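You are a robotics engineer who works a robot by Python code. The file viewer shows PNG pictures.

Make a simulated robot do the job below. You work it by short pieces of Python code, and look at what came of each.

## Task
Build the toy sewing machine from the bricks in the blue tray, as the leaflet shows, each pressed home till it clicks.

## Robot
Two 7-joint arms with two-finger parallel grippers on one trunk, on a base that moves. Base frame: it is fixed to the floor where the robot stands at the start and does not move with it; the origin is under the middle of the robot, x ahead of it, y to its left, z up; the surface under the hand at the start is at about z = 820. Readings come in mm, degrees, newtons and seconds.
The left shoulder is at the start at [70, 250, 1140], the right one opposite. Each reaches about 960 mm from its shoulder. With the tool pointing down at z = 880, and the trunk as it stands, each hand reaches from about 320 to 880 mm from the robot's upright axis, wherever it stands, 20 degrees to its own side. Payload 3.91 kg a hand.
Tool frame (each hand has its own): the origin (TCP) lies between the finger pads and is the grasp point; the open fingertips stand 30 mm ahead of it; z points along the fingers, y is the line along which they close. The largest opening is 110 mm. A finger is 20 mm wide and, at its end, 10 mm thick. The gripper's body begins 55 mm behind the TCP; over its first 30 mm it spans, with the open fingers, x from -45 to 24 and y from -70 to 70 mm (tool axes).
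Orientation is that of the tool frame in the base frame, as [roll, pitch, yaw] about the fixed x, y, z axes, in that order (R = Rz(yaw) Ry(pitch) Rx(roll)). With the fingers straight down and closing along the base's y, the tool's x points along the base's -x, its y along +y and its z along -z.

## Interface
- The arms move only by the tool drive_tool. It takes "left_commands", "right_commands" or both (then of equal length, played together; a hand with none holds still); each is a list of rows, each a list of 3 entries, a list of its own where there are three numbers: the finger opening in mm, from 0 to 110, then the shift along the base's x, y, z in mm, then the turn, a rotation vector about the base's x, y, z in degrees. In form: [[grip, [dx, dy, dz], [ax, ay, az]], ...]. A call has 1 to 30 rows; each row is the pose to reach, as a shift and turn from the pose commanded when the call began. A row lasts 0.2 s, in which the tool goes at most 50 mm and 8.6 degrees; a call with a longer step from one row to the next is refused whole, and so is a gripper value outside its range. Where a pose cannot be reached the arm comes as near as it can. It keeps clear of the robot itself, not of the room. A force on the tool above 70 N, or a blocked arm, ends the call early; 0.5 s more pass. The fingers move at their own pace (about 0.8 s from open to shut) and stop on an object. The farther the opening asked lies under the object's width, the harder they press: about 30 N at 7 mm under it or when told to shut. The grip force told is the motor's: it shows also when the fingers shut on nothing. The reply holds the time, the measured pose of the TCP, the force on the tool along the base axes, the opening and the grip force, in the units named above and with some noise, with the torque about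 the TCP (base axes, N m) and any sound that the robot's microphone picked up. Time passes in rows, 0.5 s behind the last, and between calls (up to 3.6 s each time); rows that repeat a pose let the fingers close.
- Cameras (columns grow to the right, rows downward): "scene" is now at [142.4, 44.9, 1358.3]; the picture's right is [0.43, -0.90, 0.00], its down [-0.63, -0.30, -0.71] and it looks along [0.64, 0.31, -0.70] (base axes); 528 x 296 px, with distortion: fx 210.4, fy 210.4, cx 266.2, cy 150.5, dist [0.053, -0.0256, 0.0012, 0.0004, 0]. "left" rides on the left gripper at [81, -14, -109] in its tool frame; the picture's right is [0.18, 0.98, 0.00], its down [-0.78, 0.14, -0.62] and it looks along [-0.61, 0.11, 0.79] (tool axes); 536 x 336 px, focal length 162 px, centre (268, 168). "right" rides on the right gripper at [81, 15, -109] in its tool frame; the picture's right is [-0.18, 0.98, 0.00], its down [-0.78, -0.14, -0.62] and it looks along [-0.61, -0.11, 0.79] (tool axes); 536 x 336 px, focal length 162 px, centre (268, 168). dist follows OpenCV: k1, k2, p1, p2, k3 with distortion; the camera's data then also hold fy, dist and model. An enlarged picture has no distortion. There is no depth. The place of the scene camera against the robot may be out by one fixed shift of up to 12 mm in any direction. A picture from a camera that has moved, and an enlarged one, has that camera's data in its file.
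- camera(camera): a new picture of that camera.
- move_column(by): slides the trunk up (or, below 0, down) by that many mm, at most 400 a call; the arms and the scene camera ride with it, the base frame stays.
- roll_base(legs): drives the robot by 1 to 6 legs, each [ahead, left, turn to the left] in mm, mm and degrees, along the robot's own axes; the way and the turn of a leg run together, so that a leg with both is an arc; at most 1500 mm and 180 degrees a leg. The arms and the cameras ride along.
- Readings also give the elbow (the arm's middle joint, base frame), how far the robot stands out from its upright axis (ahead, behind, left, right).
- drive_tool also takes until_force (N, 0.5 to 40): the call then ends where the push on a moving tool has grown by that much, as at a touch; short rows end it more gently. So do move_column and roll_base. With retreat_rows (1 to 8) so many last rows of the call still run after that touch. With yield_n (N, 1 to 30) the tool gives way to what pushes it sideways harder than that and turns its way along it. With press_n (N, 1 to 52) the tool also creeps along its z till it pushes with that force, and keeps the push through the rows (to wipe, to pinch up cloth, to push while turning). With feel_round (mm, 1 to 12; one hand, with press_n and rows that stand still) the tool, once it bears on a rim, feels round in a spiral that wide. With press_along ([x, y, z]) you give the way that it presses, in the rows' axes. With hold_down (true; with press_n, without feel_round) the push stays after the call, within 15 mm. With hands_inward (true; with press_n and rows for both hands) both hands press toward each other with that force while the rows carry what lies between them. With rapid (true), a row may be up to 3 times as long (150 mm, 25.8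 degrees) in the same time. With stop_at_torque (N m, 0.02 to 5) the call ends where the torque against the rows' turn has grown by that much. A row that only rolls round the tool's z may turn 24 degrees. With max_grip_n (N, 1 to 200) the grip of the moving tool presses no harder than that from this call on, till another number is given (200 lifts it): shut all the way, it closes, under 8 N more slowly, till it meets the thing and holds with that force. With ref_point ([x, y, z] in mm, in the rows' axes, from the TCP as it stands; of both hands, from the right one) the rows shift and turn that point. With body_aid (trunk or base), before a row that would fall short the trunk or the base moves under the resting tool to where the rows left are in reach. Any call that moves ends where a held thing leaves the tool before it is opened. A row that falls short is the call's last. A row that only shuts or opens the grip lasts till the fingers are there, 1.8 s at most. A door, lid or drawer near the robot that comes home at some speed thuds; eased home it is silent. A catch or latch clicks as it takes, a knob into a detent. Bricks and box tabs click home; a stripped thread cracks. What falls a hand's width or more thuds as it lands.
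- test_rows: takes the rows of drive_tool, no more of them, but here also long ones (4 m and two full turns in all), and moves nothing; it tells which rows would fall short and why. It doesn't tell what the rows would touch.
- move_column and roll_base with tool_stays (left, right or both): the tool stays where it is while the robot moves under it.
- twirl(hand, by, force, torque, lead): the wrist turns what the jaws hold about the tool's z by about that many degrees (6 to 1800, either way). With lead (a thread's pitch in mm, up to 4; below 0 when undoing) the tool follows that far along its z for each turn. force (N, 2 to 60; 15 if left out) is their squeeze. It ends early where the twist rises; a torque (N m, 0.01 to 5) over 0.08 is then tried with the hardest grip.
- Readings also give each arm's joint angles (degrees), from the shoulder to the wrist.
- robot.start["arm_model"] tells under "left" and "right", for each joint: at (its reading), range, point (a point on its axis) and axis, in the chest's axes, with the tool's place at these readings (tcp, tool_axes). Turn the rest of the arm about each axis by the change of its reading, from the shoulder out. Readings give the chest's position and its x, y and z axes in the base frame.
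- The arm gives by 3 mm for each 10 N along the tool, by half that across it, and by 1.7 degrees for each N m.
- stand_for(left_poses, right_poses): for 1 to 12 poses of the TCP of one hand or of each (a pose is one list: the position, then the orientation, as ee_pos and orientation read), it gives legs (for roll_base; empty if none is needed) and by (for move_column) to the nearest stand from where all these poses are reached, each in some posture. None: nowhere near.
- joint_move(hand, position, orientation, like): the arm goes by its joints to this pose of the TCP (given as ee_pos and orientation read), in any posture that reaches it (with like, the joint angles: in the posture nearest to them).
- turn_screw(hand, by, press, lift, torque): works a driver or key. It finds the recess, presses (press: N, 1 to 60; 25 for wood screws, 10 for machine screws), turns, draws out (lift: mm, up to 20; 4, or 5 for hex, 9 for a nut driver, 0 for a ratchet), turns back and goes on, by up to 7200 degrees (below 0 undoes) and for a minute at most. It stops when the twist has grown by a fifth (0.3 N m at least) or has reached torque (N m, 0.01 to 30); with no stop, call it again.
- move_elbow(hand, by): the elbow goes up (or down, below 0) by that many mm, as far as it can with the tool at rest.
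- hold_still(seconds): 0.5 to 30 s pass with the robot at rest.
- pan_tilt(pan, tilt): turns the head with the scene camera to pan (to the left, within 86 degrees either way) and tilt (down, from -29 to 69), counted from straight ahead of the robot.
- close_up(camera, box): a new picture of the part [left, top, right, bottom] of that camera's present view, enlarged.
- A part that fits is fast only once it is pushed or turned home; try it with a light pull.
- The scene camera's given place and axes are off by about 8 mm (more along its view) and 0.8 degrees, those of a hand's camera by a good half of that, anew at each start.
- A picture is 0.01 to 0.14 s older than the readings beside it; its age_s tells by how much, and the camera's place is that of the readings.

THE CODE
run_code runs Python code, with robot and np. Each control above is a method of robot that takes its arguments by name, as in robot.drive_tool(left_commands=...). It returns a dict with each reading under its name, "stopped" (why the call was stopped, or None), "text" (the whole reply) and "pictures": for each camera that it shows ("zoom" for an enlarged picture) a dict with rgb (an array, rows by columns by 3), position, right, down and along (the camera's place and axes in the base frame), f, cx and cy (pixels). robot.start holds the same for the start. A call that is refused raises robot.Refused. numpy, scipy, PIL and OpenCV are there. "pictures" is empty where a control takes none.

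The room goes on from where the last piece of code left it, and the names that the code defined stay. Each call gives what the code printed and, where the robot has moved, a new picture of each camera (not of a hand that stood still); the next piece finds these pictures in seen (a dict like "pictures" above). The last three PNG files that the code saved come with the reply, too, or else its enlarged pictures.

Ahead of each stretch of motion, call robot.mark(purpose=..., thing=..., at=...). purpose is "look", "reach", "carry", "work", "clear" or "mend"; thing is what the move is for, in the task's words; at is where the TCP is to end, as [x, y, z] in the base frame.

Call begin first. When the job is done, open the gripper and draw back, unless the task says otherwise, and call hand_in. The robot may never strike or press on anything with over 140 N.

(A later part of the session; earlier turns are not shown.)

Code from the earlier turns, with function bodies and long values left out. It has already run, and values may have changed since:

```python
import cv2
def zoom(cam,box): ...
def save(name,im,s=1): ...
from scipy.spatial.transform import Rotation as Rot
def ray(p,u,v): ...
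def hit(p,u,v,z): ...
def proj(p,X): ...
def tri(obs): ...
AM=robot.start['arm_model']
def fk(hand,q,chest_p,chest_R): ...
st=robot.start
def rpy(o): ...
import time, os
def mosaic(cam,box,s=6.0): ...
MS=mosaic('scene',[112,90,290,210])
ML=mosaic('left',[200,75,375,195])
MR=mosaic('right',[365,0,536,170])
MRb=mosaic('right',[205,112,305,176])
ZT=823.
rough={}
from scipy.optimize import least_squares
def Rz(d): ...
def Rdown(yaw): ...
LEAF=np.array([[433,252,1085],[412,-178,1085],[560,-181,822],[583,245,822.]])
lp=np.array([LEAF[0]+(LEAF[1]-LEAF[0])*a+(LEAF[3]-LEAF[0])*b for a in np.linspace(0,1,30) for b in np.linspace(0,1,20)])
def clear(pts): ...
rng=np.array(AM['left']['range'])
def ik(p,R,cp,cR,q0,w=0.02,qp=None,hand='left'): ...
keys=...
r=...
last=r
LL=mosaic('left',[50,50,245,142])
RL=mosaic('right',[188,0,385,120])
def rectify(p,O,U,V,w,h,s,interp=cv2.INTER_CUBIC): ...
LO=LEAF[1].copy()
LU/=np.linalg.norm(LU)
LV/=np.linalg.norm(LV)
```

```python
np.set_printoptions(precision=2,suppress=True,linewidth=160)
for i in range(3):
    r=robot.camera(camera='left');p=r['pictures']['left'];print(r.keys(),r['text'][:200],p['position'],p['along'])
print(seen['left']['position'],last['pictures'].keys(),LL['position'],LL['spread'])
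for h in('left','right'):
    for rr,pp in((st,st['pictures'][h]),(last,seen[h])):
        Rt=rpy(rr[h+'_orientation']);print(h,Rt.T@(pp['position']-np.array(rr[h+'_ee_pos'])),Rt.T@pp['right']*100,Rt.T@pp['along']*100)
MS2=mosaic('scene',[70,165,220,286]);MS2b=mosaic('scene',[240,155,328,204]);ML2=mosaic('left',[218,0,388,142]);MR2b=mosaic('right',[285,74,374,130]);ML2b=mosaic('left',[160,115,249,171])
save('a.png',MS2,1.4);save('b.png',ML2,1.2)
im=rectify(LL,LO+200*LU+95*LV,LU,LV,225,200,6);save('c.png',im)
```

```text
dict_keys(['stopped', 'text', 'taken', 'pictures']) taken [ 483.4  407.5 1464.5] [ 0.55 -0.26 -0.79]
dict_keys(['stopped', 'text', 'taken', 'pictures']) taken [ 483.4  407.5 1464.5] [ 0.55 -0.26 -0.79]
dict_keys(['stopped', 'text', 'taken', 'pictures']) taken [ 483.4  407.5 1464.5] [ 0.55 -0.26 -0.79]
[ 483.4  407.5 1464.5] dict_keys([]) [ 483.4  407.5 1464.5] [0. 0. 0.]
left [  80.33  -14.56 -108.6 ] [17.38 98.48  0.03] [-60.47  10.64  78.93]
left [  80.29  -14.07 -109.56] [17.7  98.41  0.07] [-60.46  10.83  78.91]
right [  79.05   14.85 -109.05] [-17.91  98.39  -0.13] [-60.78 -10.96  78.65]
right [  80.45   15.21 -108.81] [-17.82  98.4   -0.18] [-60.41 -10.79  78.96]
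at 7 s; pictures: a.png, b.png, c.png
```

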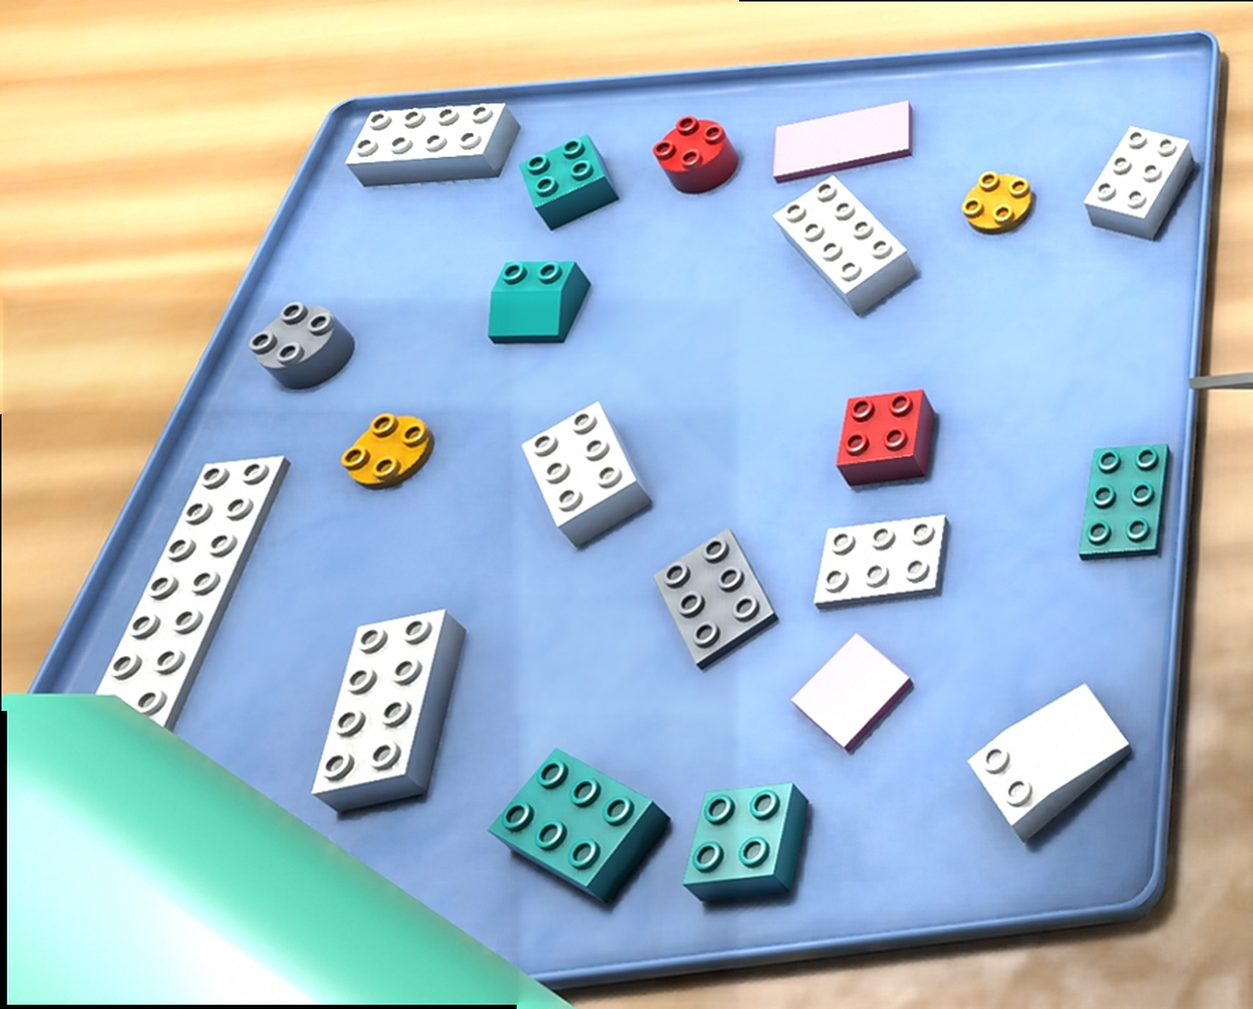

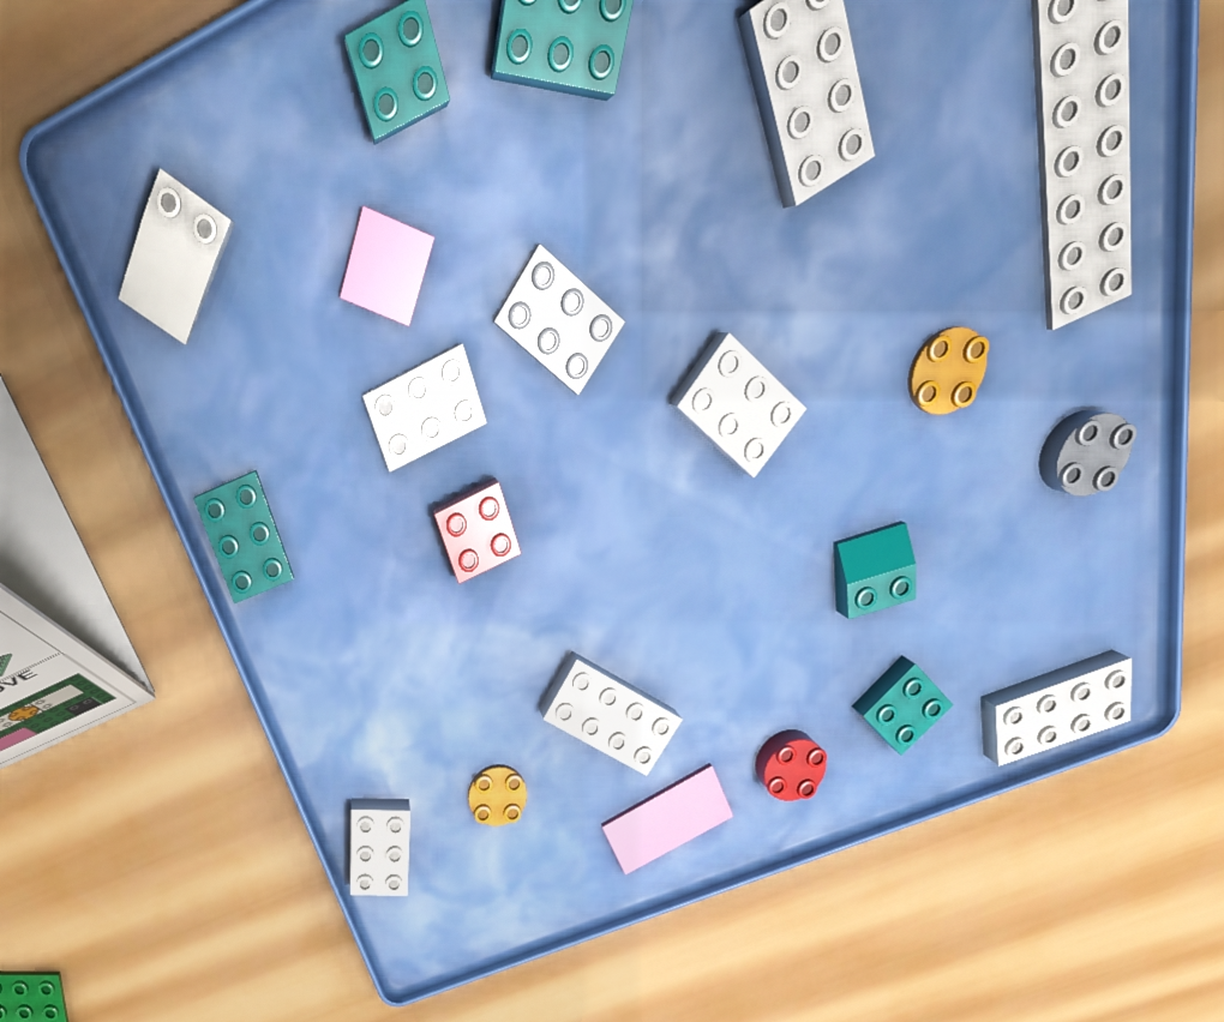

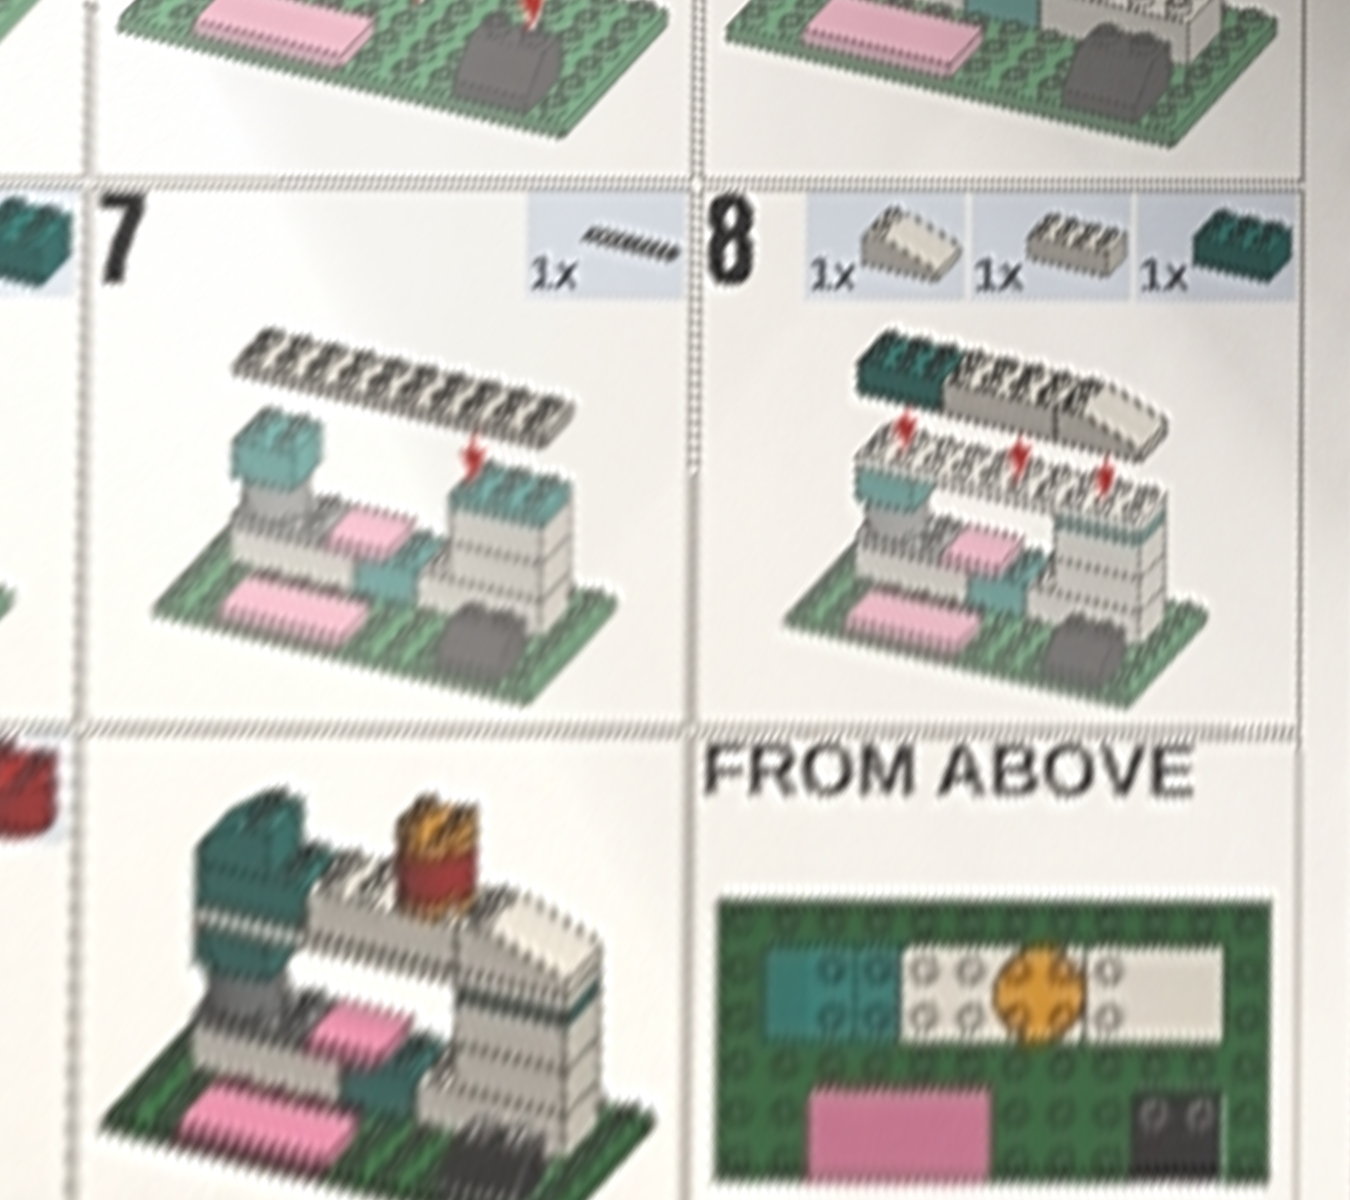

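```python
from scipy.ndimage import map_coordinates,gaussian_filter
G=dict(gap=0.2,rs=4.8,hs=3.4,ri=3.0,lip=3.4)
def T4(R=np.eye(3),t=(0,0,0)):
    T=np.eye(4);T[:3,:3]=R;T[:3,3]=t;return T
def Txy(x,y,z,yaw): return T4(Rz(yaw),(x,y,z))
def ap(T,P): return P@T[:3,:3].T+T[:3,3]
def inv(T): return np.linalg.inv(T)
def yawof(T): return np.degrees(np.arctan2(T[1,0],T[0,0]))
def d6(v): return T4(Rot.from_rotvec(np.radians(v[3:6])).as_matrix(),v[:3])
def camT(p):
    U,_,Vt=np.linalg.svd(np.stack([p['right'],p['down'],p['along']],1));return T4(U@Vt,p['position'])
def boxplanes(x0,x1,y0,y1,z0,z1): return np.array([[1,0,0,x1],[-1,0,0,-x0],[0,1,0,y1],[0,-1,0,-y0],[0,0,1,z1],[0,0,-1,-z0]],float)
def cylplanes(x,y,r,z0,z1,n=16):
    a=np.arange(n)*2*np.pi/n;c,s=np.cos(a),np.sin(a)
    return np.vstack([np.stack([c,s,0*a,c*x+s*y+r*np.cos(np.pi/n)],1),[[0,0,1,z1],[0,0,-1,-z0]]])
class Piece:
    def __init__(s,kind,nx,ny,h):
        s.kind,s.nx,s.ny,s.h=kind,nx,ny,h;s.build()
    def build(s):
        a,b,h=s.nx*8-G['gap'],s.ny*8-G['gap'],s.h;s.a,s.b=a,b
        s.studs=[((i-(s.nx-1)/2)*16,(j-(s.ny-1)/2)*16) for i in range(s.nx) for j in range(s.ny)]
        if s.kind=='tile': s.studs=[]
        if s.kind=='slope': s.studs=s.studs[:2]   # studs at -x, slope falls to +x
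        P=[];D=[];K=[]
        def line(p,q,k,step=1.5):
            p,q=np.array(p,float),np.array(q,float);L=np.linalg.norm(q-p);n=max(2,int(L/step))
            for t in (np.arange(n)+.5)/n*(1-1.2/L)+0.6/L: P.append(p+(q-p)*t);D.append((q-p)/L);K.append(k)
        def circ(x,y,z,r,k,n):
            for t in np.arange(n)*2*np.pi/n: P.append([x+r*np.cos(t),y+r*np.sin(t),z]);D.append([-np.sin(t),np.cos(t),0]);K.append(k)
        if s.kind=='round':
            circ(0,0,h,a,0,64);circ(0,0,0,a,2,64);s.solids=[cylplanes(0,0,a,0,h,32)]
        else:
            prof=[(-a,0),(a,0),(a,h),(-a,h)] if s.kind!='slope' else [(-a,0),(a,0),(a,G['lip']),(-s.nx*8+16,h),(-a,h)]
            for i,(x,z) in enumerate(prof):
                x2,z2=prof[(i+1)%len(prof)]
                line((x,-b,z),(x,b,z),2 if z==0 else 0)
                for y in(-b,b): line((x,y,z),(x2,y,z2),2 if z==z2==0 else (1 if x==x2 else 0))
            pl=boxplanes(-a,a,-b,b,0,h)
            if s.kind=='slope':
                (x,z),(x2,z2)=prof[2],prof[3];n=np.array([z2-z,0,x-x2]);n/=np.linalg.norm(n);pl=np.vstack([pl,np.r_[n,n@[x,0,z]]])
            s.solids=[pl]
        for x,y in s.studs:
            circ(x,y,h+G['hs'],G['rs'],3,20);circ(x,y,h+G['hs'],G['ri'],4,14);circ(x,y,h,G['rs'],5,20)
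            s.solids.append(cylplanes(x,y,G['rs'],h,h+G['hs'],12))
        s.P,s.D,s.K=np.array(P),np.array(D),np.array(K)
def hidden(P,C,solids,eps=0.15):
    d=C-P;H=np.zeros(len(P),bool)
    for pl in solids:
        num=pl[:,3]-eps-P@pl[:,:3].T;den=d@pl[:,:3].T
        with np.errstate(divide='ignore',invalid='ignore'): t=num/den
        t1=np.where(den>1e-9,t,np.inf).min(1);t0=np.where(den<-1e-9,t,-np.inf).max(1)
        par=((np.abs(den)<=1e-9)&(num<0)).any(1)
        H|=(np.maximum(t0,0)<np.minimum(t1,1))&~par
    return H
def fingers(w,m=0.6):
    S=[]
    for sg in(1,-1):
        for (t,z0,z1) in((10,8,30),(15.5,-56,12)):
            y0,y1=sorted((sg*(w/2-m),sg*(w/2+t+m)));S.append(boxplanes(-10-m,10+m,y0,y1,z0,z1+m))
    S.append(boxplanes(-24,22,-70,70,-110,-54));return S
def pj(p,Xc): return np.stack([p['cx']+p['f']*Xc[:,0]/Xc[:,2],p['cy']+p['f']*Xc[:,1]/Xc[:,2]],1)
def visible(pc,Tco,p,occ=(),kinds=None):
    # Tco: object in camera frame; occ: list of (T in camera frame, solids)
    P,D,K=pc.P,pc.D,pc.K;C=inv(Tco)[:3,3]
    if pc.kind=='round':
        t0=np.arctan2(C[1],C[0]);da=np.arccos(min(1,pc.a/np.hypot(C[0],C[1])));zz=np.arange(1,pc.h-.5,1.)
        for t in(t0+da,t0-da):
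            P=np.vstack([P,np.stack([0*zz+pc.a*np.cos(t),0*zz+pc.a*np.sin(t),zz],1)]);D=np.vstack([D,np.tile([0,0,1.],(len(zz),1))]);K=np.r_[K,np.ones(len(zz),int)]
    Xc=ap(Tco,P);uv=pj(p,Xc);h,w=p['rgb'].shape[:2]
    ok=(Xc[:,2]>10)&(uv[:,0]>8)&(uv[:,0]<w-9)&(uv[:,1]>8)&(uv[:,1]<h-9)
    if kinds is not None: ok&=np.isin(K,kinds)
    P,D,K,Xc=P[ok],D[ok],K[ok],Xc[ok]
    H=hidden(P,C,pc.solids)
    for To,so in occ:
        Ti=inv(To);H|=hidden(ap(Ti,Xc),Ti[:3,3],so)
    return P[~H],D[~H],K[~H]
def grads(p,sig=0.9):
    if p.get('_sig')!=sig:
        I=np.sqrt(p['rgb'].astype(np.float32)+8)*16
        I=cv2.GaussianBlur(I,(0,0),sig);p['_g']=(cv2.Sobel(I,cv2.CV_32F,1,0,ksize=1)/2,cv2.Sobel(I,cv2.CV_32F,0,1,ksize=1)/2);p['_sig']=sig
    return p['_g']
def samp(I,uv): 
    sh=uv.shape[:-1];m=uv.reshape(-1,2).astype(np.float32);n=len(m);c=1024;r=-(-n//c);M=np.zeros((r*c,2),np.float32);M[:n]=m;M=M.reshape(r,c,2)
    return cv2.remap(I,M[...,0],M[...,1],cv2.INTER_LINEAR).reshape(r*c,-1)[:n].reshape(sh+(-1,))
def normals(p,Tco,P,D):
    uv=pj(p,ap(Tco,P));t=pj(p,ap(Tco,P+0.1*D))-uv;t/=np.linalg.norm(t,axis=1)[:,None]+1e-9
    return uv,np.stack([-t[:,1],t[:,0]],1)
def gnorm(p,q,n):
    gx,gy=grads(p);return np.sqrt(((samp(gx,q)*n[...,:1]+samp(gy,q)*n[...,1:])**2).mean(-1))
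def measure(p,Tco,P,D,R):
    uv,n=normals(p,Tco,P,D);s=np.arange(-R,R+.01,.25)
    g=gnorm(p,uv[:,None]+s[None,:,None]*n[:,None],n[:,None])
    pk=(g[:,1:-1]>=g[:,:-2])&(g[:,1:-1]>g[:,2:])
    sc=np.where(pk,np.minimum(g[:,1:-1],25)*np.exp(-.5*(s[1:-1]/(R*.6))**2),0)
    i=sc.argmax(1)+1;r=np.arange(len(P));gm=g[r,i]
    # centroid round the peak
    W=np.clip(g-0.6*gm[:,None],0,None)*(np.abs(s[None]-s[i][:,None])<=1.5)
    off=(W*s).sum(1)/(W.sum(1)+1e-9)
    w=np.clip((gm-1.5)/6,0,1)*(sc.max(1)>0)
    return uv+off[:,None]*n,n,w
KW=np.array([1,1,.45,.8,.6,.5])
def coarse(p,pc,Tcw,T,occ=(),rxy=8,ryaw=6,step=1.0):
    P,D,K=visible(pc,Tcw@T,p,occ)
    if len(P)<30: return T,0
    if len(P)>400: i=np.random.RandomState(0).choice(len(P),400,replace=False);P,D,K=P[i],D[i],K[i]
    best=(-1,T);g=np.arange(-rxy,rxy+.01,step);O=np.array([(x,y,0) for x in g for y in g])
    for dy in np.arange(-ryaw,ryaw+.01,1.5 if pc.nx<6 else .5):
        T2=T@Txy(0,0,0,dy);uv,n=normals(p,Tcw@T2,P,D)
        X=ap(T2,P)[None]+O[:,None];q=pj(p,ap(Tcw,X.reshape(-1,3))).reshape(len(O),-1,2)
        sc=(np.sqrt(np.minimum(gnorm(p,q,n[None]),20))*KW[K]).mean(1);i=sc.argmax()
        if sc[i]>best[0]: best=(sc[i],T4(t=O[i])@T2)
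    return best[1],best[0]
def fit(p,pc,Tcw,T,occ=(),dof=(0,1,5),Rs=(4,3,2,2),prior=None,kinds=None):
    # returns pose T (object in the frame w), data
    dof=list(dof);Tini=T.copy();v=np.zeros(6)
    for R in Rs:
        P,D,K=visible(pc,Tcw@T,p,occ,kinds)
        if len(P)<15: return T,None
        m,n,w=measure(p,Tcw@T,P,D,R);w=w*KW[K]
        def f(x):
            u=np.zeros(6);u[dof]=x;r=((pj(p,ap(Tcw@Tini@d6(u),P))-m)*n).sum(1)
            r=w*np.sign(r)*np.sqrt(np.log1p((r/(R*.3))**2))*R*.3
            return r if prior is None else np.r_[r,x/np.array(prior)[dof]]
        s=least_squares(f,v[dof]);v[dof]=s.x;T=Tini@d6(v)
    r=((pj(p,ap(Tcw@T,P))-m)*n).sum(1)
    return T,dict(P=P,m=m,n=n,w=w,K=K,r=r,q=float(((np.abs(r)<1)&(w>.1)).mean()),v=v)
def overlay(p,items,s=1.5,crop=None):
    im=cv2.resize(p['rgb'],None,fx=s,fy=s,interpolation=cv2.INTER_CUBIC);allp=[]
    for Tco,P,col in items:
        uv=(pj(p,ap(Tco,P))+.5)*s-.5;allp.append(uv)
        for u,v in uv: cv2.circle(im,(int(round(u*16)),int(round(v*16))),14,col,-1,cv2.LINE_AA,4)
    if crop is not None:
        a=np.vstack(allp);l,t=np.maximum(a.min(0)-crop,0).astype(int);r,b=(a.max(0)+crop).astype(int);im=im[t:b,l:r]
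    return im
B,PL=19.2,6.4
spec=dict(w24A=('box',4,2,B),w24B=('box',4,2,B),w24C=('box',4,2,B),t22A=('box',2,2,B),t22B=('box',2,2,B),red22=('box',2,2,B),redR=('round',2,2,B),greyR=('round',2,2,B),yelA=('round',2,2,PL),yelB=('round',2,2,PL),pink24=('tile',4,2,PL),pink22=('tile',2,2,PL),w210=('box',10,2,PL),w23A=('box',3,2,B),w23B=('box',3,2,B),t23=('box',3,2,B),g23=('box',3,2,PL),wp23=('box',3,2,PL),tp23=('box',3,2,PL),black=('slope',2,2,B),tslope=('slope',2,2,B),wslope=('slope',3,2,B),base=('box',12,6,PL))
PC={n:Piece(*v) for n,v in spec.items()}
W={}
for n,(xy,a) in rough.items():
    W[n]=Txy(*xy,ZT,a)
    if n in('black','tslope'): W[n]=Txy(*xy,ZT,a-90)@Txy(8,0,0,0)
    if n=='wslope': W[n]=Txy(*xy,ZT,a+90)@Txy(16,0,0,0)
W['base']=Txy(693,2,820,66)
def toolT(p,hand='left'): return camT(p)@inv(NOM[hand])
def nomT(sg):
    a=np.radians(10.1)*sg;e=np.radians(37.9)
    rt=np.array([np.sin(a),np.cos(a),0]);al=np.array([-np.sin(e)*np.cos(a),np.sin(e)*np.sin(a),np.cos(e)])
    return T4(np.stack([rt,np.cross(al,rt),al],1),(80.6,-14.4*sg,-109))
NOM={'left':nomT(1),'right':nomT(-1)}
views=dict(MS=(MS,'scene'),MS2=(MS2,'scene'),MS2b=(MS2b,'scene'),ML=(ML,'left'),ML2=(ML2,'left'),ML2b=(ML2b,'left'),MR=(MR,'right'),MRb=(MRb,'right'),MR2b=(MR2b,'right'))
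t=time.time();obs=[];ims={}
for vn,(p,cam) in views.items():
    Tcw=inv(camT(p));occ=[] if cam=='scene' else [(inv(NOM[cam]),fingers(110,4))];items=[]
    for n in W:
        P,_,_=visible(PC[n],Tcw@W[n],p,occ)
        if len(P)<0.35*len(PC[n].P): continue
        T,sc=coarse(p,PC[n],Tcw,W[n],occ,rxy=9 if n!='base' else 7,step=.75)
        T,d=fit(p,PC[n],Tcw,T,occ,dof=(0,1,5) if n!='base' else (0,1,2,5))
        if d is None: continue
        obs.append((vn,n,T,d));items.append((Tcw@T,d['P'],(255,0,0)))
        print(vn,n,T[:3,3],round(yawof(T),1),round(d['q'],2))
    if items: ims[vn]=overlay(p,items)
print(time.time()-t)
save('a.png',ims['MS']);save('b.png',ims['MRb']);save('c.png',ims['ML'])
```

```text
MS w24A [779.13 666.72 823.  ] -94.2 0.76
MS t22A [744.16 595.09 823.  ] -63.1 0.85
MS redR [749.64 536.07 823.  ] -121.1 0.81
MS pink24 [752.84 468.22 823.  ] -84.0 0.96
MS greyR [668.22 691.95 823.  ] -120.1 0.74
MS yelA [610.43 640.5  823.  ] -112.9 0.72
MS w210 [534.1  704.57 823.  ] -3.1 0.64
MS w23A [582.83 550.69 823.  ] 30.3 0.7
MS w24B [684.8  457.25 823.  ] 38.7 0.73
MS red22 [578.39 425.24 823.  ] -91.4 0.73
MS w24C [492.03 602.39 823.  ] 2.5 0.71
MS g23 [520.2  488.43 823.  ] 31.5 0.73
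MS wp23 [524.44 422.42 823.  ] -91.7 0.64
MS t23 [435.3  519.57 823.  ] 57.0 0.78
MS t22B [418.73 456.73 823.  ] -93.3 0.75
MS pink22 [471.28 427.29 823.  ] -43.6 0.86
MS tp23 [534.9  322.44 823.  ] -5.6 0.75
MS black [429.51 643.18 823.  ] -105.2 0.78
MS tslope [675.28 594.61 823.  ] 170.0 0.73
MS wslope [431.7 347.  823. ] -54.6 0.65
MS w23B [698.13 318.77 823.  ] 153.3 0.45
MS yelB [700.54 388.12 823.  ] 151.1 0.28
MS2 w24A [782.45 675.64 823.  ] -94.5 0.65
MS2 t22A [747.13 603.78 823.  ] -63.2 0.76
MS2 redR [752.49 544.51 823.  ] -118.1 0.8
MS2 pink24 [755.59 477.1  823.  ] -84.0 0.79
MS2 greyR [670.26 699.84 823.  ] -120.9 0.77
MS2 yelA [612.4  648.35 823.  ] -113.0 0.72
MS2 w210 [537.42 711.93 823.  ] -2.3 0.42
MS2 w23A [584.33 558.08 823.  ] 30.7 0.66
MS2 w24B [686.99 464.86 823.  ] 38.8 0.69
MS2 red22 [579.76 432.49 823.  ] -91.4 0.8
MS2 w24C [493.13 609.34 823.  ] 2.9 0.66
MS2 g23 [519.75 494.52 823.  ] 31.6 0.62
MS2 wp23 [525.58 429.41 823.  ] -92.1 0.6
MS2 t23 [435.99 526.01 823.  ] 57.4 0.83
MS2 t22B [418.03 461.75 823.  ] -93.2 0.51
MS2 pink22 [472.12 434.01 823.  ] -43.8 0.85
MS2 tp23 [535.98 329.56 823.  ] -5.3 0.79
MS2 black [433.82 627.3  823.  ] -125.1 0.22
MS2 tslope [677.84 602.76 823.  ] 170.6 0.7
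MS2 wslope [431.84 353.35 823.  ] -54.7 0.63
MS2 w23B [698.13 322.99 823.  ] 154.2 0.45
MS2 yelB [698.63 393.61 823.  ] 157.2 0.52
MS2b base [689.46   9.06 823.04] 64.6 0.76
ML pink24 [739.18 458.69 823.  ] -90.1 0.27
ML greyR [671.65 681.82 823.  ] -120.2 0.32
ML yelA [614.95 629.14 823.  ] -116.1 0.81
ML w23A [586.87 540.71 823.  ] 30.3 0.74
ML w24B [687.83 449.73 823.  ] 38.1 0.59
ML red22 [582.63 418.21 823.  ] -91.4 0.85
ML w24C [497.37 591.02 823.  ] 4.8 0.47
ML g23 [525.51 479.87 823.  ] 31.0 0.84
ML wp23 [529.33 415.12 823.  ] -91.9 0.75
ML t23 [441.43 509.5  823.  ] 56.7 0.67
ML t22B [425.05 448.26 823.  ] -92.9 0.7
ML pink22 [476.94 420.01 823.  ] -43.6 0.8
ML tp23 [539.74 318.58 823.  ] -5.3 0.53
ML black [436.78 632.52 823.  ] -103.3 0.42
ML tslope [677.86 584.27 823.  ] 170.7 0.61
ML wslope [437.45 340.58 823.  ] -54.7 0.73
ML w23B [700.83 314.11 823.  ] 154.8 0.5
ML yelB [703.71 382.41 823.  ] 159.7 0.58
ML2 w24A [783.27 659.81 823.  ] -94.4 0.79
ML2 t22A [748.61 588.87 823.  ] -63.1 0.89
ML2 redR [754.29 530.59 823.  ] -118.5 0.82
ML2 pink24 [757.53 464.01 823.  ] -83.7 1.0
ML2 greyR [672.17 682.78 823.  ] -120.2 0.82
ML2 yelA [615.55 632.71 823.  ] -116.3 0.89
ML2 w210 [540.29 694.43 823.  ] -2.4 0.84
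ML2 w23A [587.44 543.51 823.  ] 30.6 0.56
ML2 w24B [688.2  451.71 823.  ] 38.4 0.62
ML2 red22 [583.47 420.72 823.  ] -91.0 0.84
ML2 w24C [497.4  593.69 823.  ] 3.4 0.78
ML2 g23 [525.73 482.38 823.  ] 31.6 0.75
ML2 wp23 [530.01 417.36 823.  ] -91.8 0.52
ML2 t23 [441.21 511.87 823.  ] 57.2 0.79
ML2 t22B [425.1  450.32 823.  ] -93.7 0.81
ML2 pink22 [477.43 422.18 823.  ] -43.4 0.98
ML2 tp23 [540.11 319.32 823.  ] -5.3 0.84
ML2 tslope [679.71 587.65 823.  ] 170.4 0.86
ML2 wslope [437.54 342.13 823.  ] -55.6 0.73
ML2 w23B [702.64 315.95 823.  ] 154.0 0.74
ML2 yelB [706.03 384.71 823.  ] 156.5 0.8
MR t22A [743.72 586.02 823.  ] -63.4 0.58
MR redR [749.55 529.03 823.  ] -120.3 0.57
MR pink24 [752.44 462.14 823.  ] -83.9 0.75
MR w24B [685.53 451.5  823.  ] 38.4 0.53
MR red22 [580.63 420.95 823.  ] -91.3 0.56
MR wp23 [527.02 418.71 823.  ] -91.8 0.54
MR tp23 [537.56 320.   823.  ] -5.2 0.35
MR w23B [698.87 316.   823.  ] 154.1 0.7
MR yelB [701.93 384.43 823.  ] 156.3 0.61
MRb base [693.79   2.05 817.81] 64.4 0.46
MR2b base [692.69   5.81 814.95] 64.5 0.59
42.560670137405396
at 7 s; pictures: a.png, b.png, c.png
```

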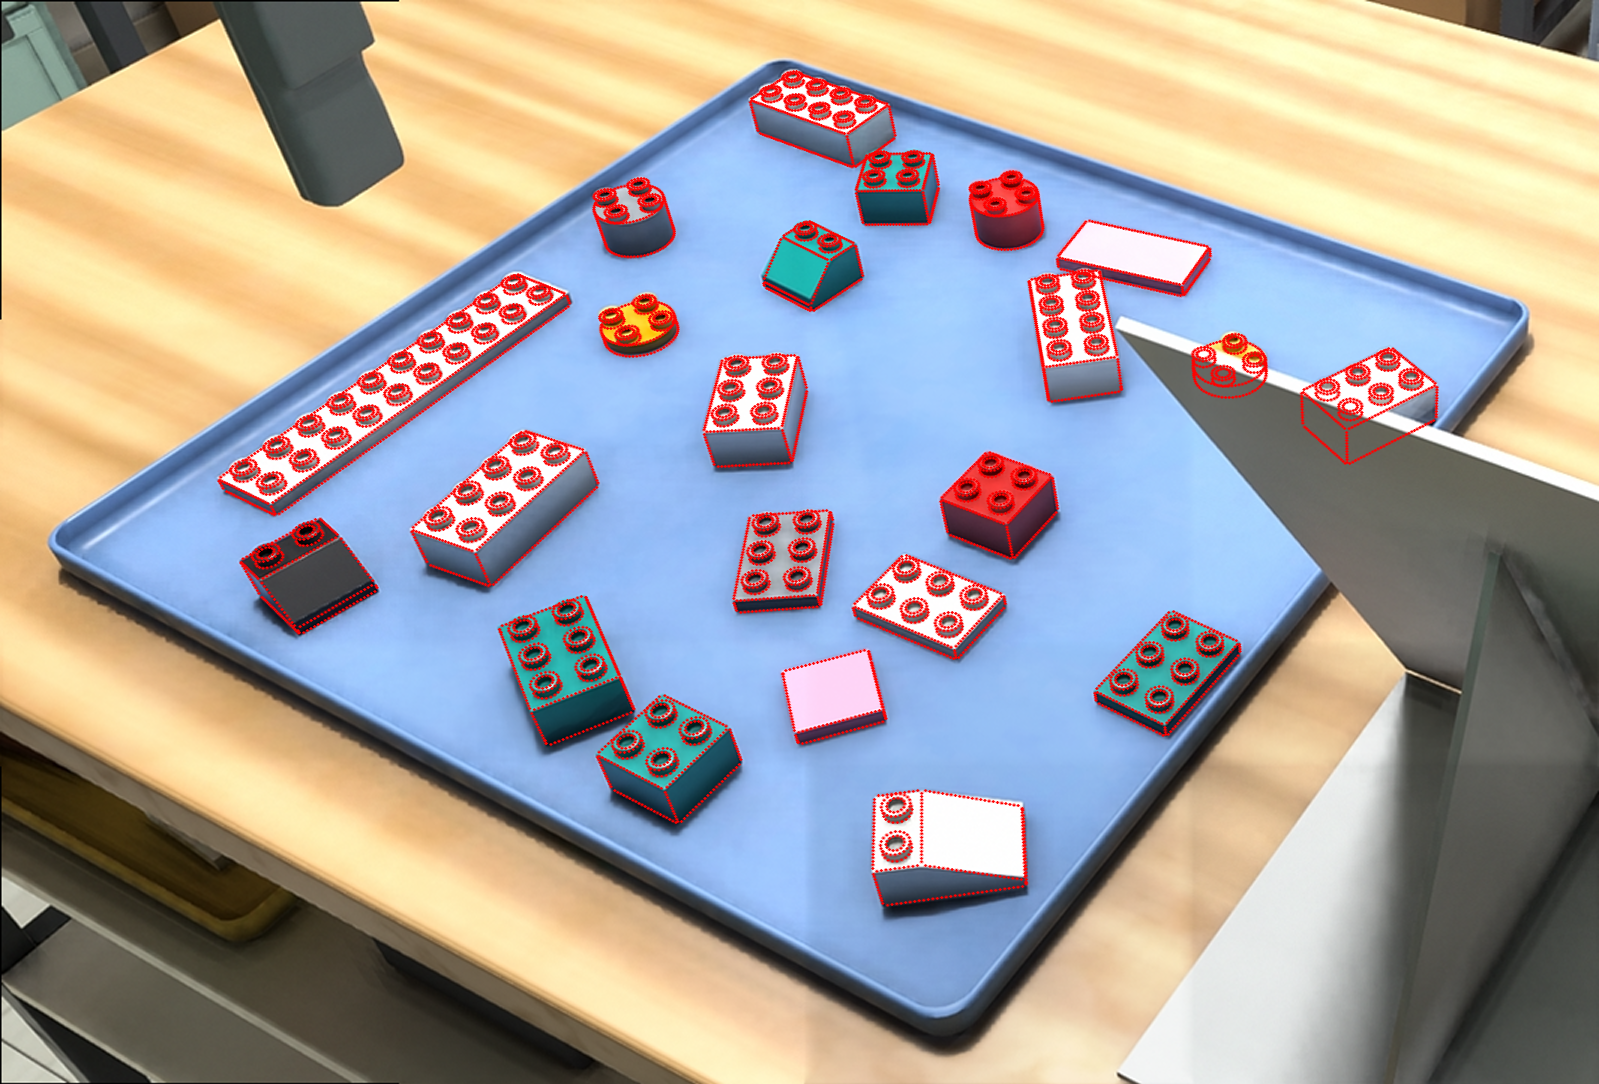

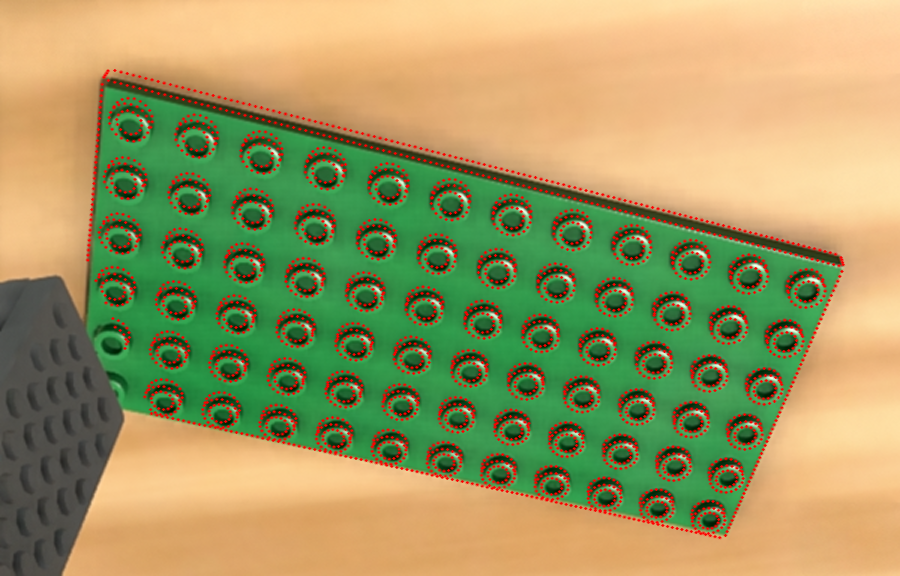

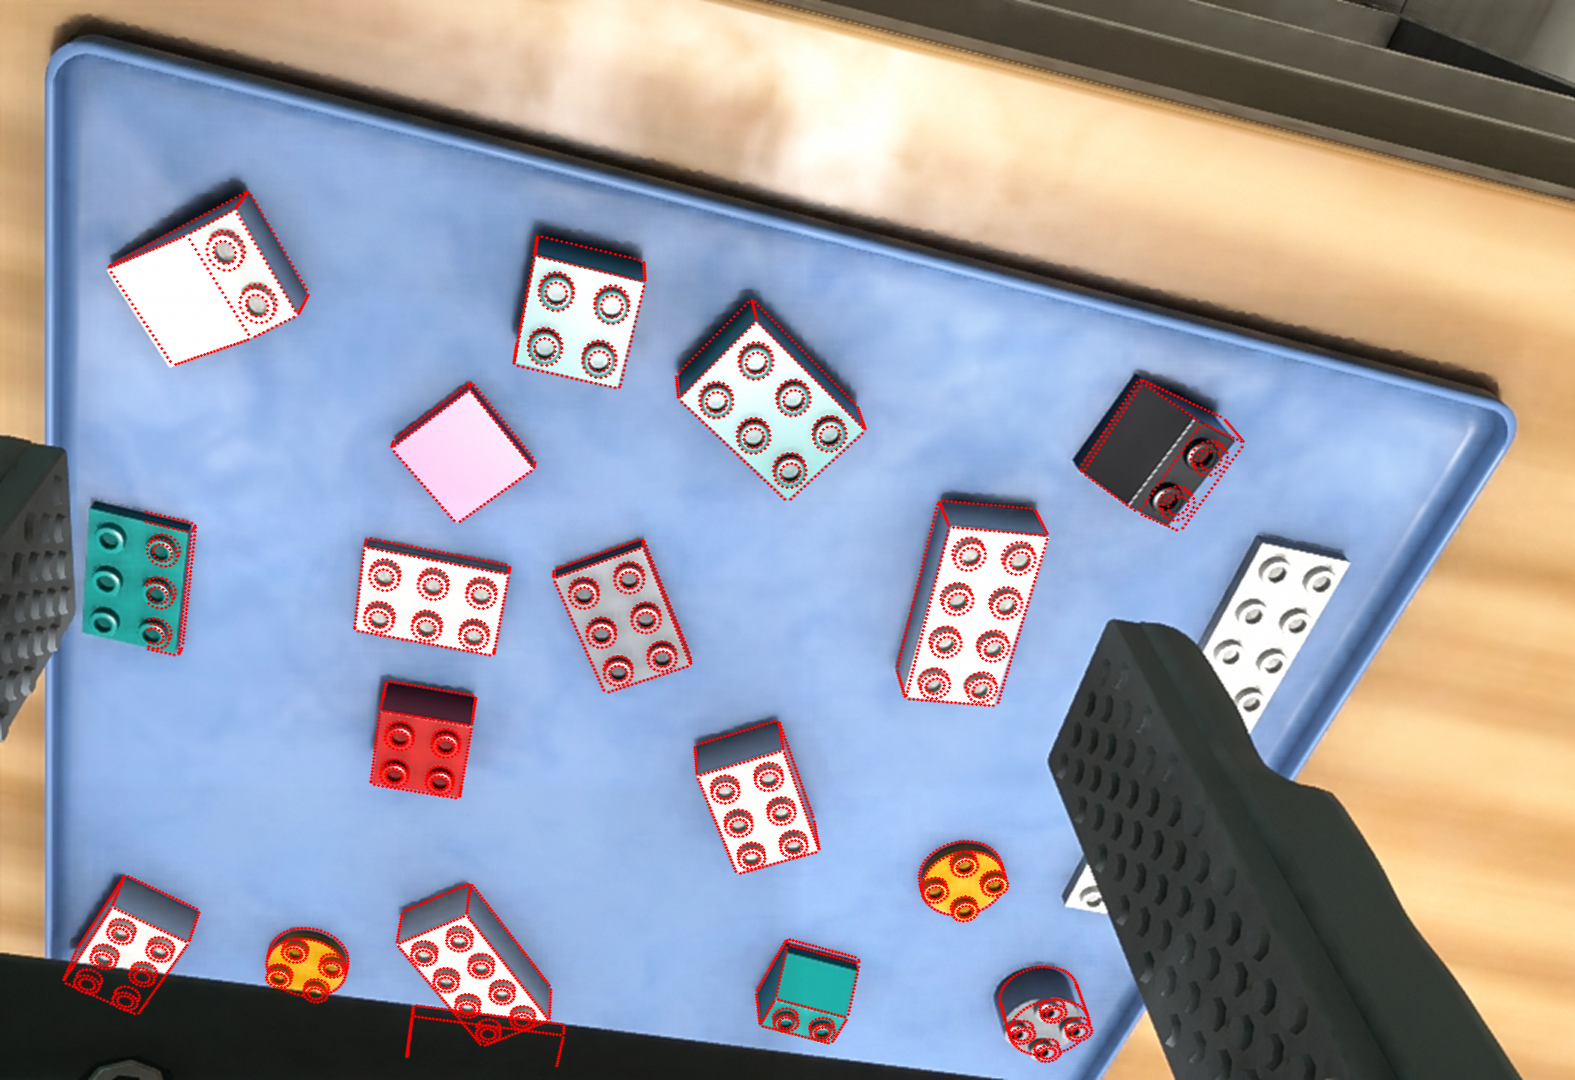

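```python
def fingers(w,m=0.6):
    S=[]
    for sg in(1,-1):
        for (t,z0,z1) in((10,8,30),(15.5,-56,12)):
            y0,y1=sorted((sg*(w/2-m),sg*(w/2+t+m)));S.append(boxplanes(-10-m,10+m,y0,y1,z0,z1+m))
    S.append(boxplanes(-24,24+m,-70,70,-110,-54));return S
def geomvec(pc,P,K):
    # derivative of the sample points by rs, hs, ri, gap
    J=np.zeros((len(P),4,3))
    if pc.studs:
        C=np.array(pc.studs);i=((P[:,None,:2]-C[None])**2).sum(2).argmin(1);d=P[:,:2]-C[i];d/=np.linalg.norm(d,axis=1)[:,None]+1e-9
        J[:,0,:2]=d*np.isin(K,(3,5))[:,None];J[:,1,2]=np.isin(K,(3,4));J[:,2,:2]=d*(K==4)[:,None]
    b=K<3
    if pc.kind=='round': J[:,3,:2]=-P[:,:2]/pc.a*b[:,None]
    else: J[:,3,0]=-np.sign(P[:,0])*(np.abs(P[:,0])>pc.a-.01)*b;J[:,3,1]=-np.sign(P[:,1])*(np.abs(P[:,1])>pc.b-.01)*b
    return J
from scipy.sparse import lil_matrix
CAL={c:np.zeros(6) for c in('scene','left','right')};ODO=np.zeros(3);ZB=820.
stand0=('MS','ML','MR','MRb')
def Twc_of(vn,CAL,ODO):
    p,cam=views[vn];T=camT(p)@d6(CAL[cam])
    return Txy(ODO[0],ODO[1],0,ODO[2])@T if vn in stand0 else T
def bundle(obs):
    global ZT,ZB,ODO
    names=list(W);x0=np.r_[CAL['scene'],CAL['left'],CAL['right'],ODO,ZT,ZB,np.zeros(4),np.ravel([[W[n][0,3],W[n][1,3],yawof(W[n])] for n in names])]
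    data=[]
    for vn,n,T,d in obs:
        i=np.where(d['w']>.1)[0];i=i[::max(1,len(i)//(200 if n!='base' else 700))];data.append((vn,n,d['P'][i],d['m'][i],d['n'][i],d['w'][i],geomvec(PC[n],d['P'][i],d['K'][i])))
    def unpack(x): return dict(scene=x[:6],left=x[6:12],right=x[12:18]),x[18:21],{n:Txy(x[27+3*k],x[28+3*k],x[22] if n=='base' else x[21],x[29+3*k]) for k,n in enumerate(names)}
    def f(x):
        C,O,Wn=unpack(x);Tc={vn:inv(Twc_of(vn,C,O)) for vn in views};out=[]
        for vn,n,P,m,nn,w,J in data:
            r=((pj(views[vn][0],ap(Tc[vn]@Wn[n],P+np.einsum('ijk,j->ik',J,x[23:27])))-m)*nn).sum(1)
            out.append(.3*w*np.sign(r)*np.sqrt(np.log1p(r**2)))
        sh=np.r_[[3]*3,[.3]*3]
        return np.r_[np.concatenate(out),x[:6]/np.r_[[8]*3,[.6]*3],x[6:12]/sh,x[12:18]/sh,x[18:21]/[2,2,.2],(x[22]-820)/5]
    s=least_squares(f,x0,x_scale='jac',max_nfev=15)
    C,ODO,Wn=unpack(s.x);CAL.update(C);W.update(Wn);ZT,ZB=s.x[21:23]
    print({k:v for k,v in C.items()},ODO,ZT,ZB,s.x[23:27],s.cost);return s.x[23:27]
def collect():
    obs=[]
    for vn,(p,cam) in views.items():
        Tcw=inv(Twc_of(vn,CAL,ODO));occ=[] if cam=='scene' else [(inv(NOM[cam]@d6(CAL[cam])),fingers(110,3))]
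        for n in W:
            if (vn,n) in (('MS','yelB'),('MS','w23B'),('MS2','black'),('MS2','w210'),('MR','tp23')): continue
            P,_,_=visible(PC[n],Tcw@W[n],p,occ)
            if len(P)<0.4*len(PC[n].P): continue
            T,d=fit(p,PC[n],Tcw,W[n],occ,Rs=(3,2))
            if d is not None and d['q']>.45: obs.append((vn,n,T,d))
    return obs
t=time.time()
g=bundle([o for o in obs if o[3]['q']>.57])
for it in range(2):
    for k,d in zip(('rs','hs','ri','gap'),g): G[k]+=d
    for pc in PC.values(): pc.build()
    obs=collect();g=bundle(obs);print(G,len(obs),np.mean([o[3]['q'] for o in obs]),time.time()-t)
for n in W: print(n,W[n][:3,3],round(yawof(W[n]),1))
```

```text
{'scene': array([ 0.93,  1.69,  8.54,  0.37,  0.42, -0.17]), 'left': array([ 4.19,  1.46, -3.21, -0.11, -0.26, -0.16]), 'right': array([-3.05,  0.69,  3.04, -0.7 ,  0.31,  0.11])} [-0.26  0.92  0.03] 823.0215727791752 818.9648018428722 [-0.19  0.47 -0.09 -0.01] 158.78416091002308
{'scene': array([ 0.93,  1.73,  9.15,  0.37,  0.42, -0.24]), 'left': array([ 4.39,  1.11, -2.9 , -0.13, -0.3 , -0.24]), 'right': array([-2.86,  0.53,  2.53, -0.68,  0.25,  0.12])} [-0.66  0.72  0.  ] 822.7415999002018 819.5814589554379 [-0.03  0.19 -0.08  0.01] 143.79901571768193
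{'gap': np.float64(0.18986991849395046), 'rs': np.float64(4.612294480220158), 'hs': np.float64(3.868225338060948), 'ri': np.float64(2.9081598453980884), 'lip': 3.4} 82 0.7951413132787346 44.52267861366272
{'scene': array([ 0.93,  1.56,  9.33,  0.35,  0.43, -0.28]), 'left': array([ 4.62,  1.02, -2.59, -0.11, -0.33, -0.29]), 'right': array([-2.98,  0.31,  2.09, -0.69,  0.21,  0.1 ])} [-0.88  0.53  0.01] 822.3657143246782 819.7701777097374 [ 0.    0.03 -0.02  0.  ] 146.82708675376986
{'gap': np.float64(0.20207303632361912), 'rs': np.float64(4.585877403144586), 'hs': np.float64(4.062231660843259), 'ri': np.float64(2.8266271203145803), 'lip': 3.4} 85 0.8001545516335318 71.31201219558716
w24A [783.96 659.91 822.37] -94.2
t22A [749.39 588.98 822.37] -63.0
redR [755.17 530.66 822.37] -119.5
pink24 [758.83 463.91 822.37] -83.7
greyR [672.51 682.7  822.37] -120.1
yelA [615.85 632.57 822.37] -116.0
w210 [540.54 694.53 822.37] -2.5
w23A [588.04 543.66 822.37] 30.6
w24B [690.3  452.03 822.37] 38.7
red22 [584.37 420.31 822.37] -91.0
w24C [497.66 593.89 822.37] 3.4
g23 [526.14 482.29 822.37] 31.4
wp23 [530.5  416.96 822.37] -91.8
t23 [441.36 512.06 822.37] 57.1
t22B [425.11 450.27 822.37] -93.5
pink22 [477.66 421.82 822.37] -43.5
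tp23 [541.14 318.53 822.37] -5.3
black [435.42 632.62 822.37] -105.5
tslope [680.38 587.81 822.37] 170.3
wslope [437.74 341.82 822.37] -54.9
w23B [704.01 315.46 822.37] 154.4
yelB [706.93 384.24 822.37] 156.7
base [696.41  -0.76 819.77] 64.7
at 7 s; pictures: none, as the robot has not moved
```

```python
Ttc=lambda: NOM['left']@d6(CAL['left'])
F1=zoom('left',[150,115,150+536/6,115+56]);F2=zoom('left',[290,135,290+536/6,135+56])
pts=[]
for sg in(1,-1):
    y0=sg*54.95;y1=sg*64.95
    for a,b in(((10,y0,30),(-10,y0,30)),((10,y0,30),(10,y1,30)),((10,y0,30),(10,y0,-20)),((-10,y0,30),(-10,y0,-20)),((10,y1,30),(10,y1,10))): pts.append(np.linspace(a,b,12))
pts=np.vstack(pts)
save('a.png',np.vstack([overlay(F,[(inv(Ttc()),pts,(255,0,0))],2) for F in(F1,F2)]))
def topview(vn,z,box=(370,280,470,480),s=2.6):
    p=dict(views[vn][0]);T=Twc_of(vn,CAL,ODO);p.update(position=T[:3,3],right=T[:3,0],down=T[:3,1],along=T[:3,2])
    return rectify(p,np.array([box[0]+box[2],box[1]+box[3],z]),np.array([0,-1.,0]),np.array([-1.,0,0]),box[3],box[2],s)
box=(370,270,470,490);s=2.6
def tv(X): X=np.atleast_2d(X);return np.stack([(box[1]+box[3]-X[:,1])*s,(box[0]+box[2]-X[:,0])*s],1)
for nm,vn in(('b.png','ML2'),('c.png','MS2')):
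    im=topview(vn,ZT,box,s)
    for n in W:
        if n=='base': continue
        pc=PC[n];P=pc.P[pc.K==2]
        for u,v in tv(ap(W[n],P)): cv2.circle(im,(int(u),int(v)),1,(255,0,0),-1)
        u,v=tv(W[n][:3,3])[0];cv2.putText(im,n,(int(u)-25,int(v)),0,.6,(0,0,0),2)
    save(nm,im)
# tray rim: corners triangulated
def calp(vn):
    p=dict(views[vn][0]);T=Twc_of(vn,CAL,ODO);p.update(position=T[:3,3],right=T[:3,0],down=T[:3,1],along=T[:3,2]);return p
print(tri([(calp('ML2'),393/1.2,1000/1.2),(calp('MS2'),1211/1.4,36/1.4),(calp('MS'),1320/1.3,264/1.3)]))
print(tri([(calp('ML2'),1172/1.2,731/1.2),(calp('MS2'),337/1.4,103/1.4),(calp('MS'),675/1.3,54/1.3)]))
print(tri([(calp('ML2'),26/1.2,138/1.2),(calp('MS2'),1153/1.4,895/1.4),(calp('MS'),826/1.3,878/1.3),(calp('ML'),38,37)]))
```

```text
(array([793.62, 282.52, 833.2 ]), [np.float64(1.5869084059693574), np.float64(1.749987935847783), np.float64(1.4143218004980853)])
(array([821.87, 716.58, 829.77]), [np.float64(1.6575737068957905), np.float64(1.1964887951010728), np.float64(0.64630632474339)])
(array([381.83, 303.91, 832.64]), [np.float64(4.168506875263232), np.float64(1.7240057361694532), np.float64(1.809298015671294), np.float64(1.2886138707272345)])
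at 7 s; pictures: a.png, b.png, c.png
```

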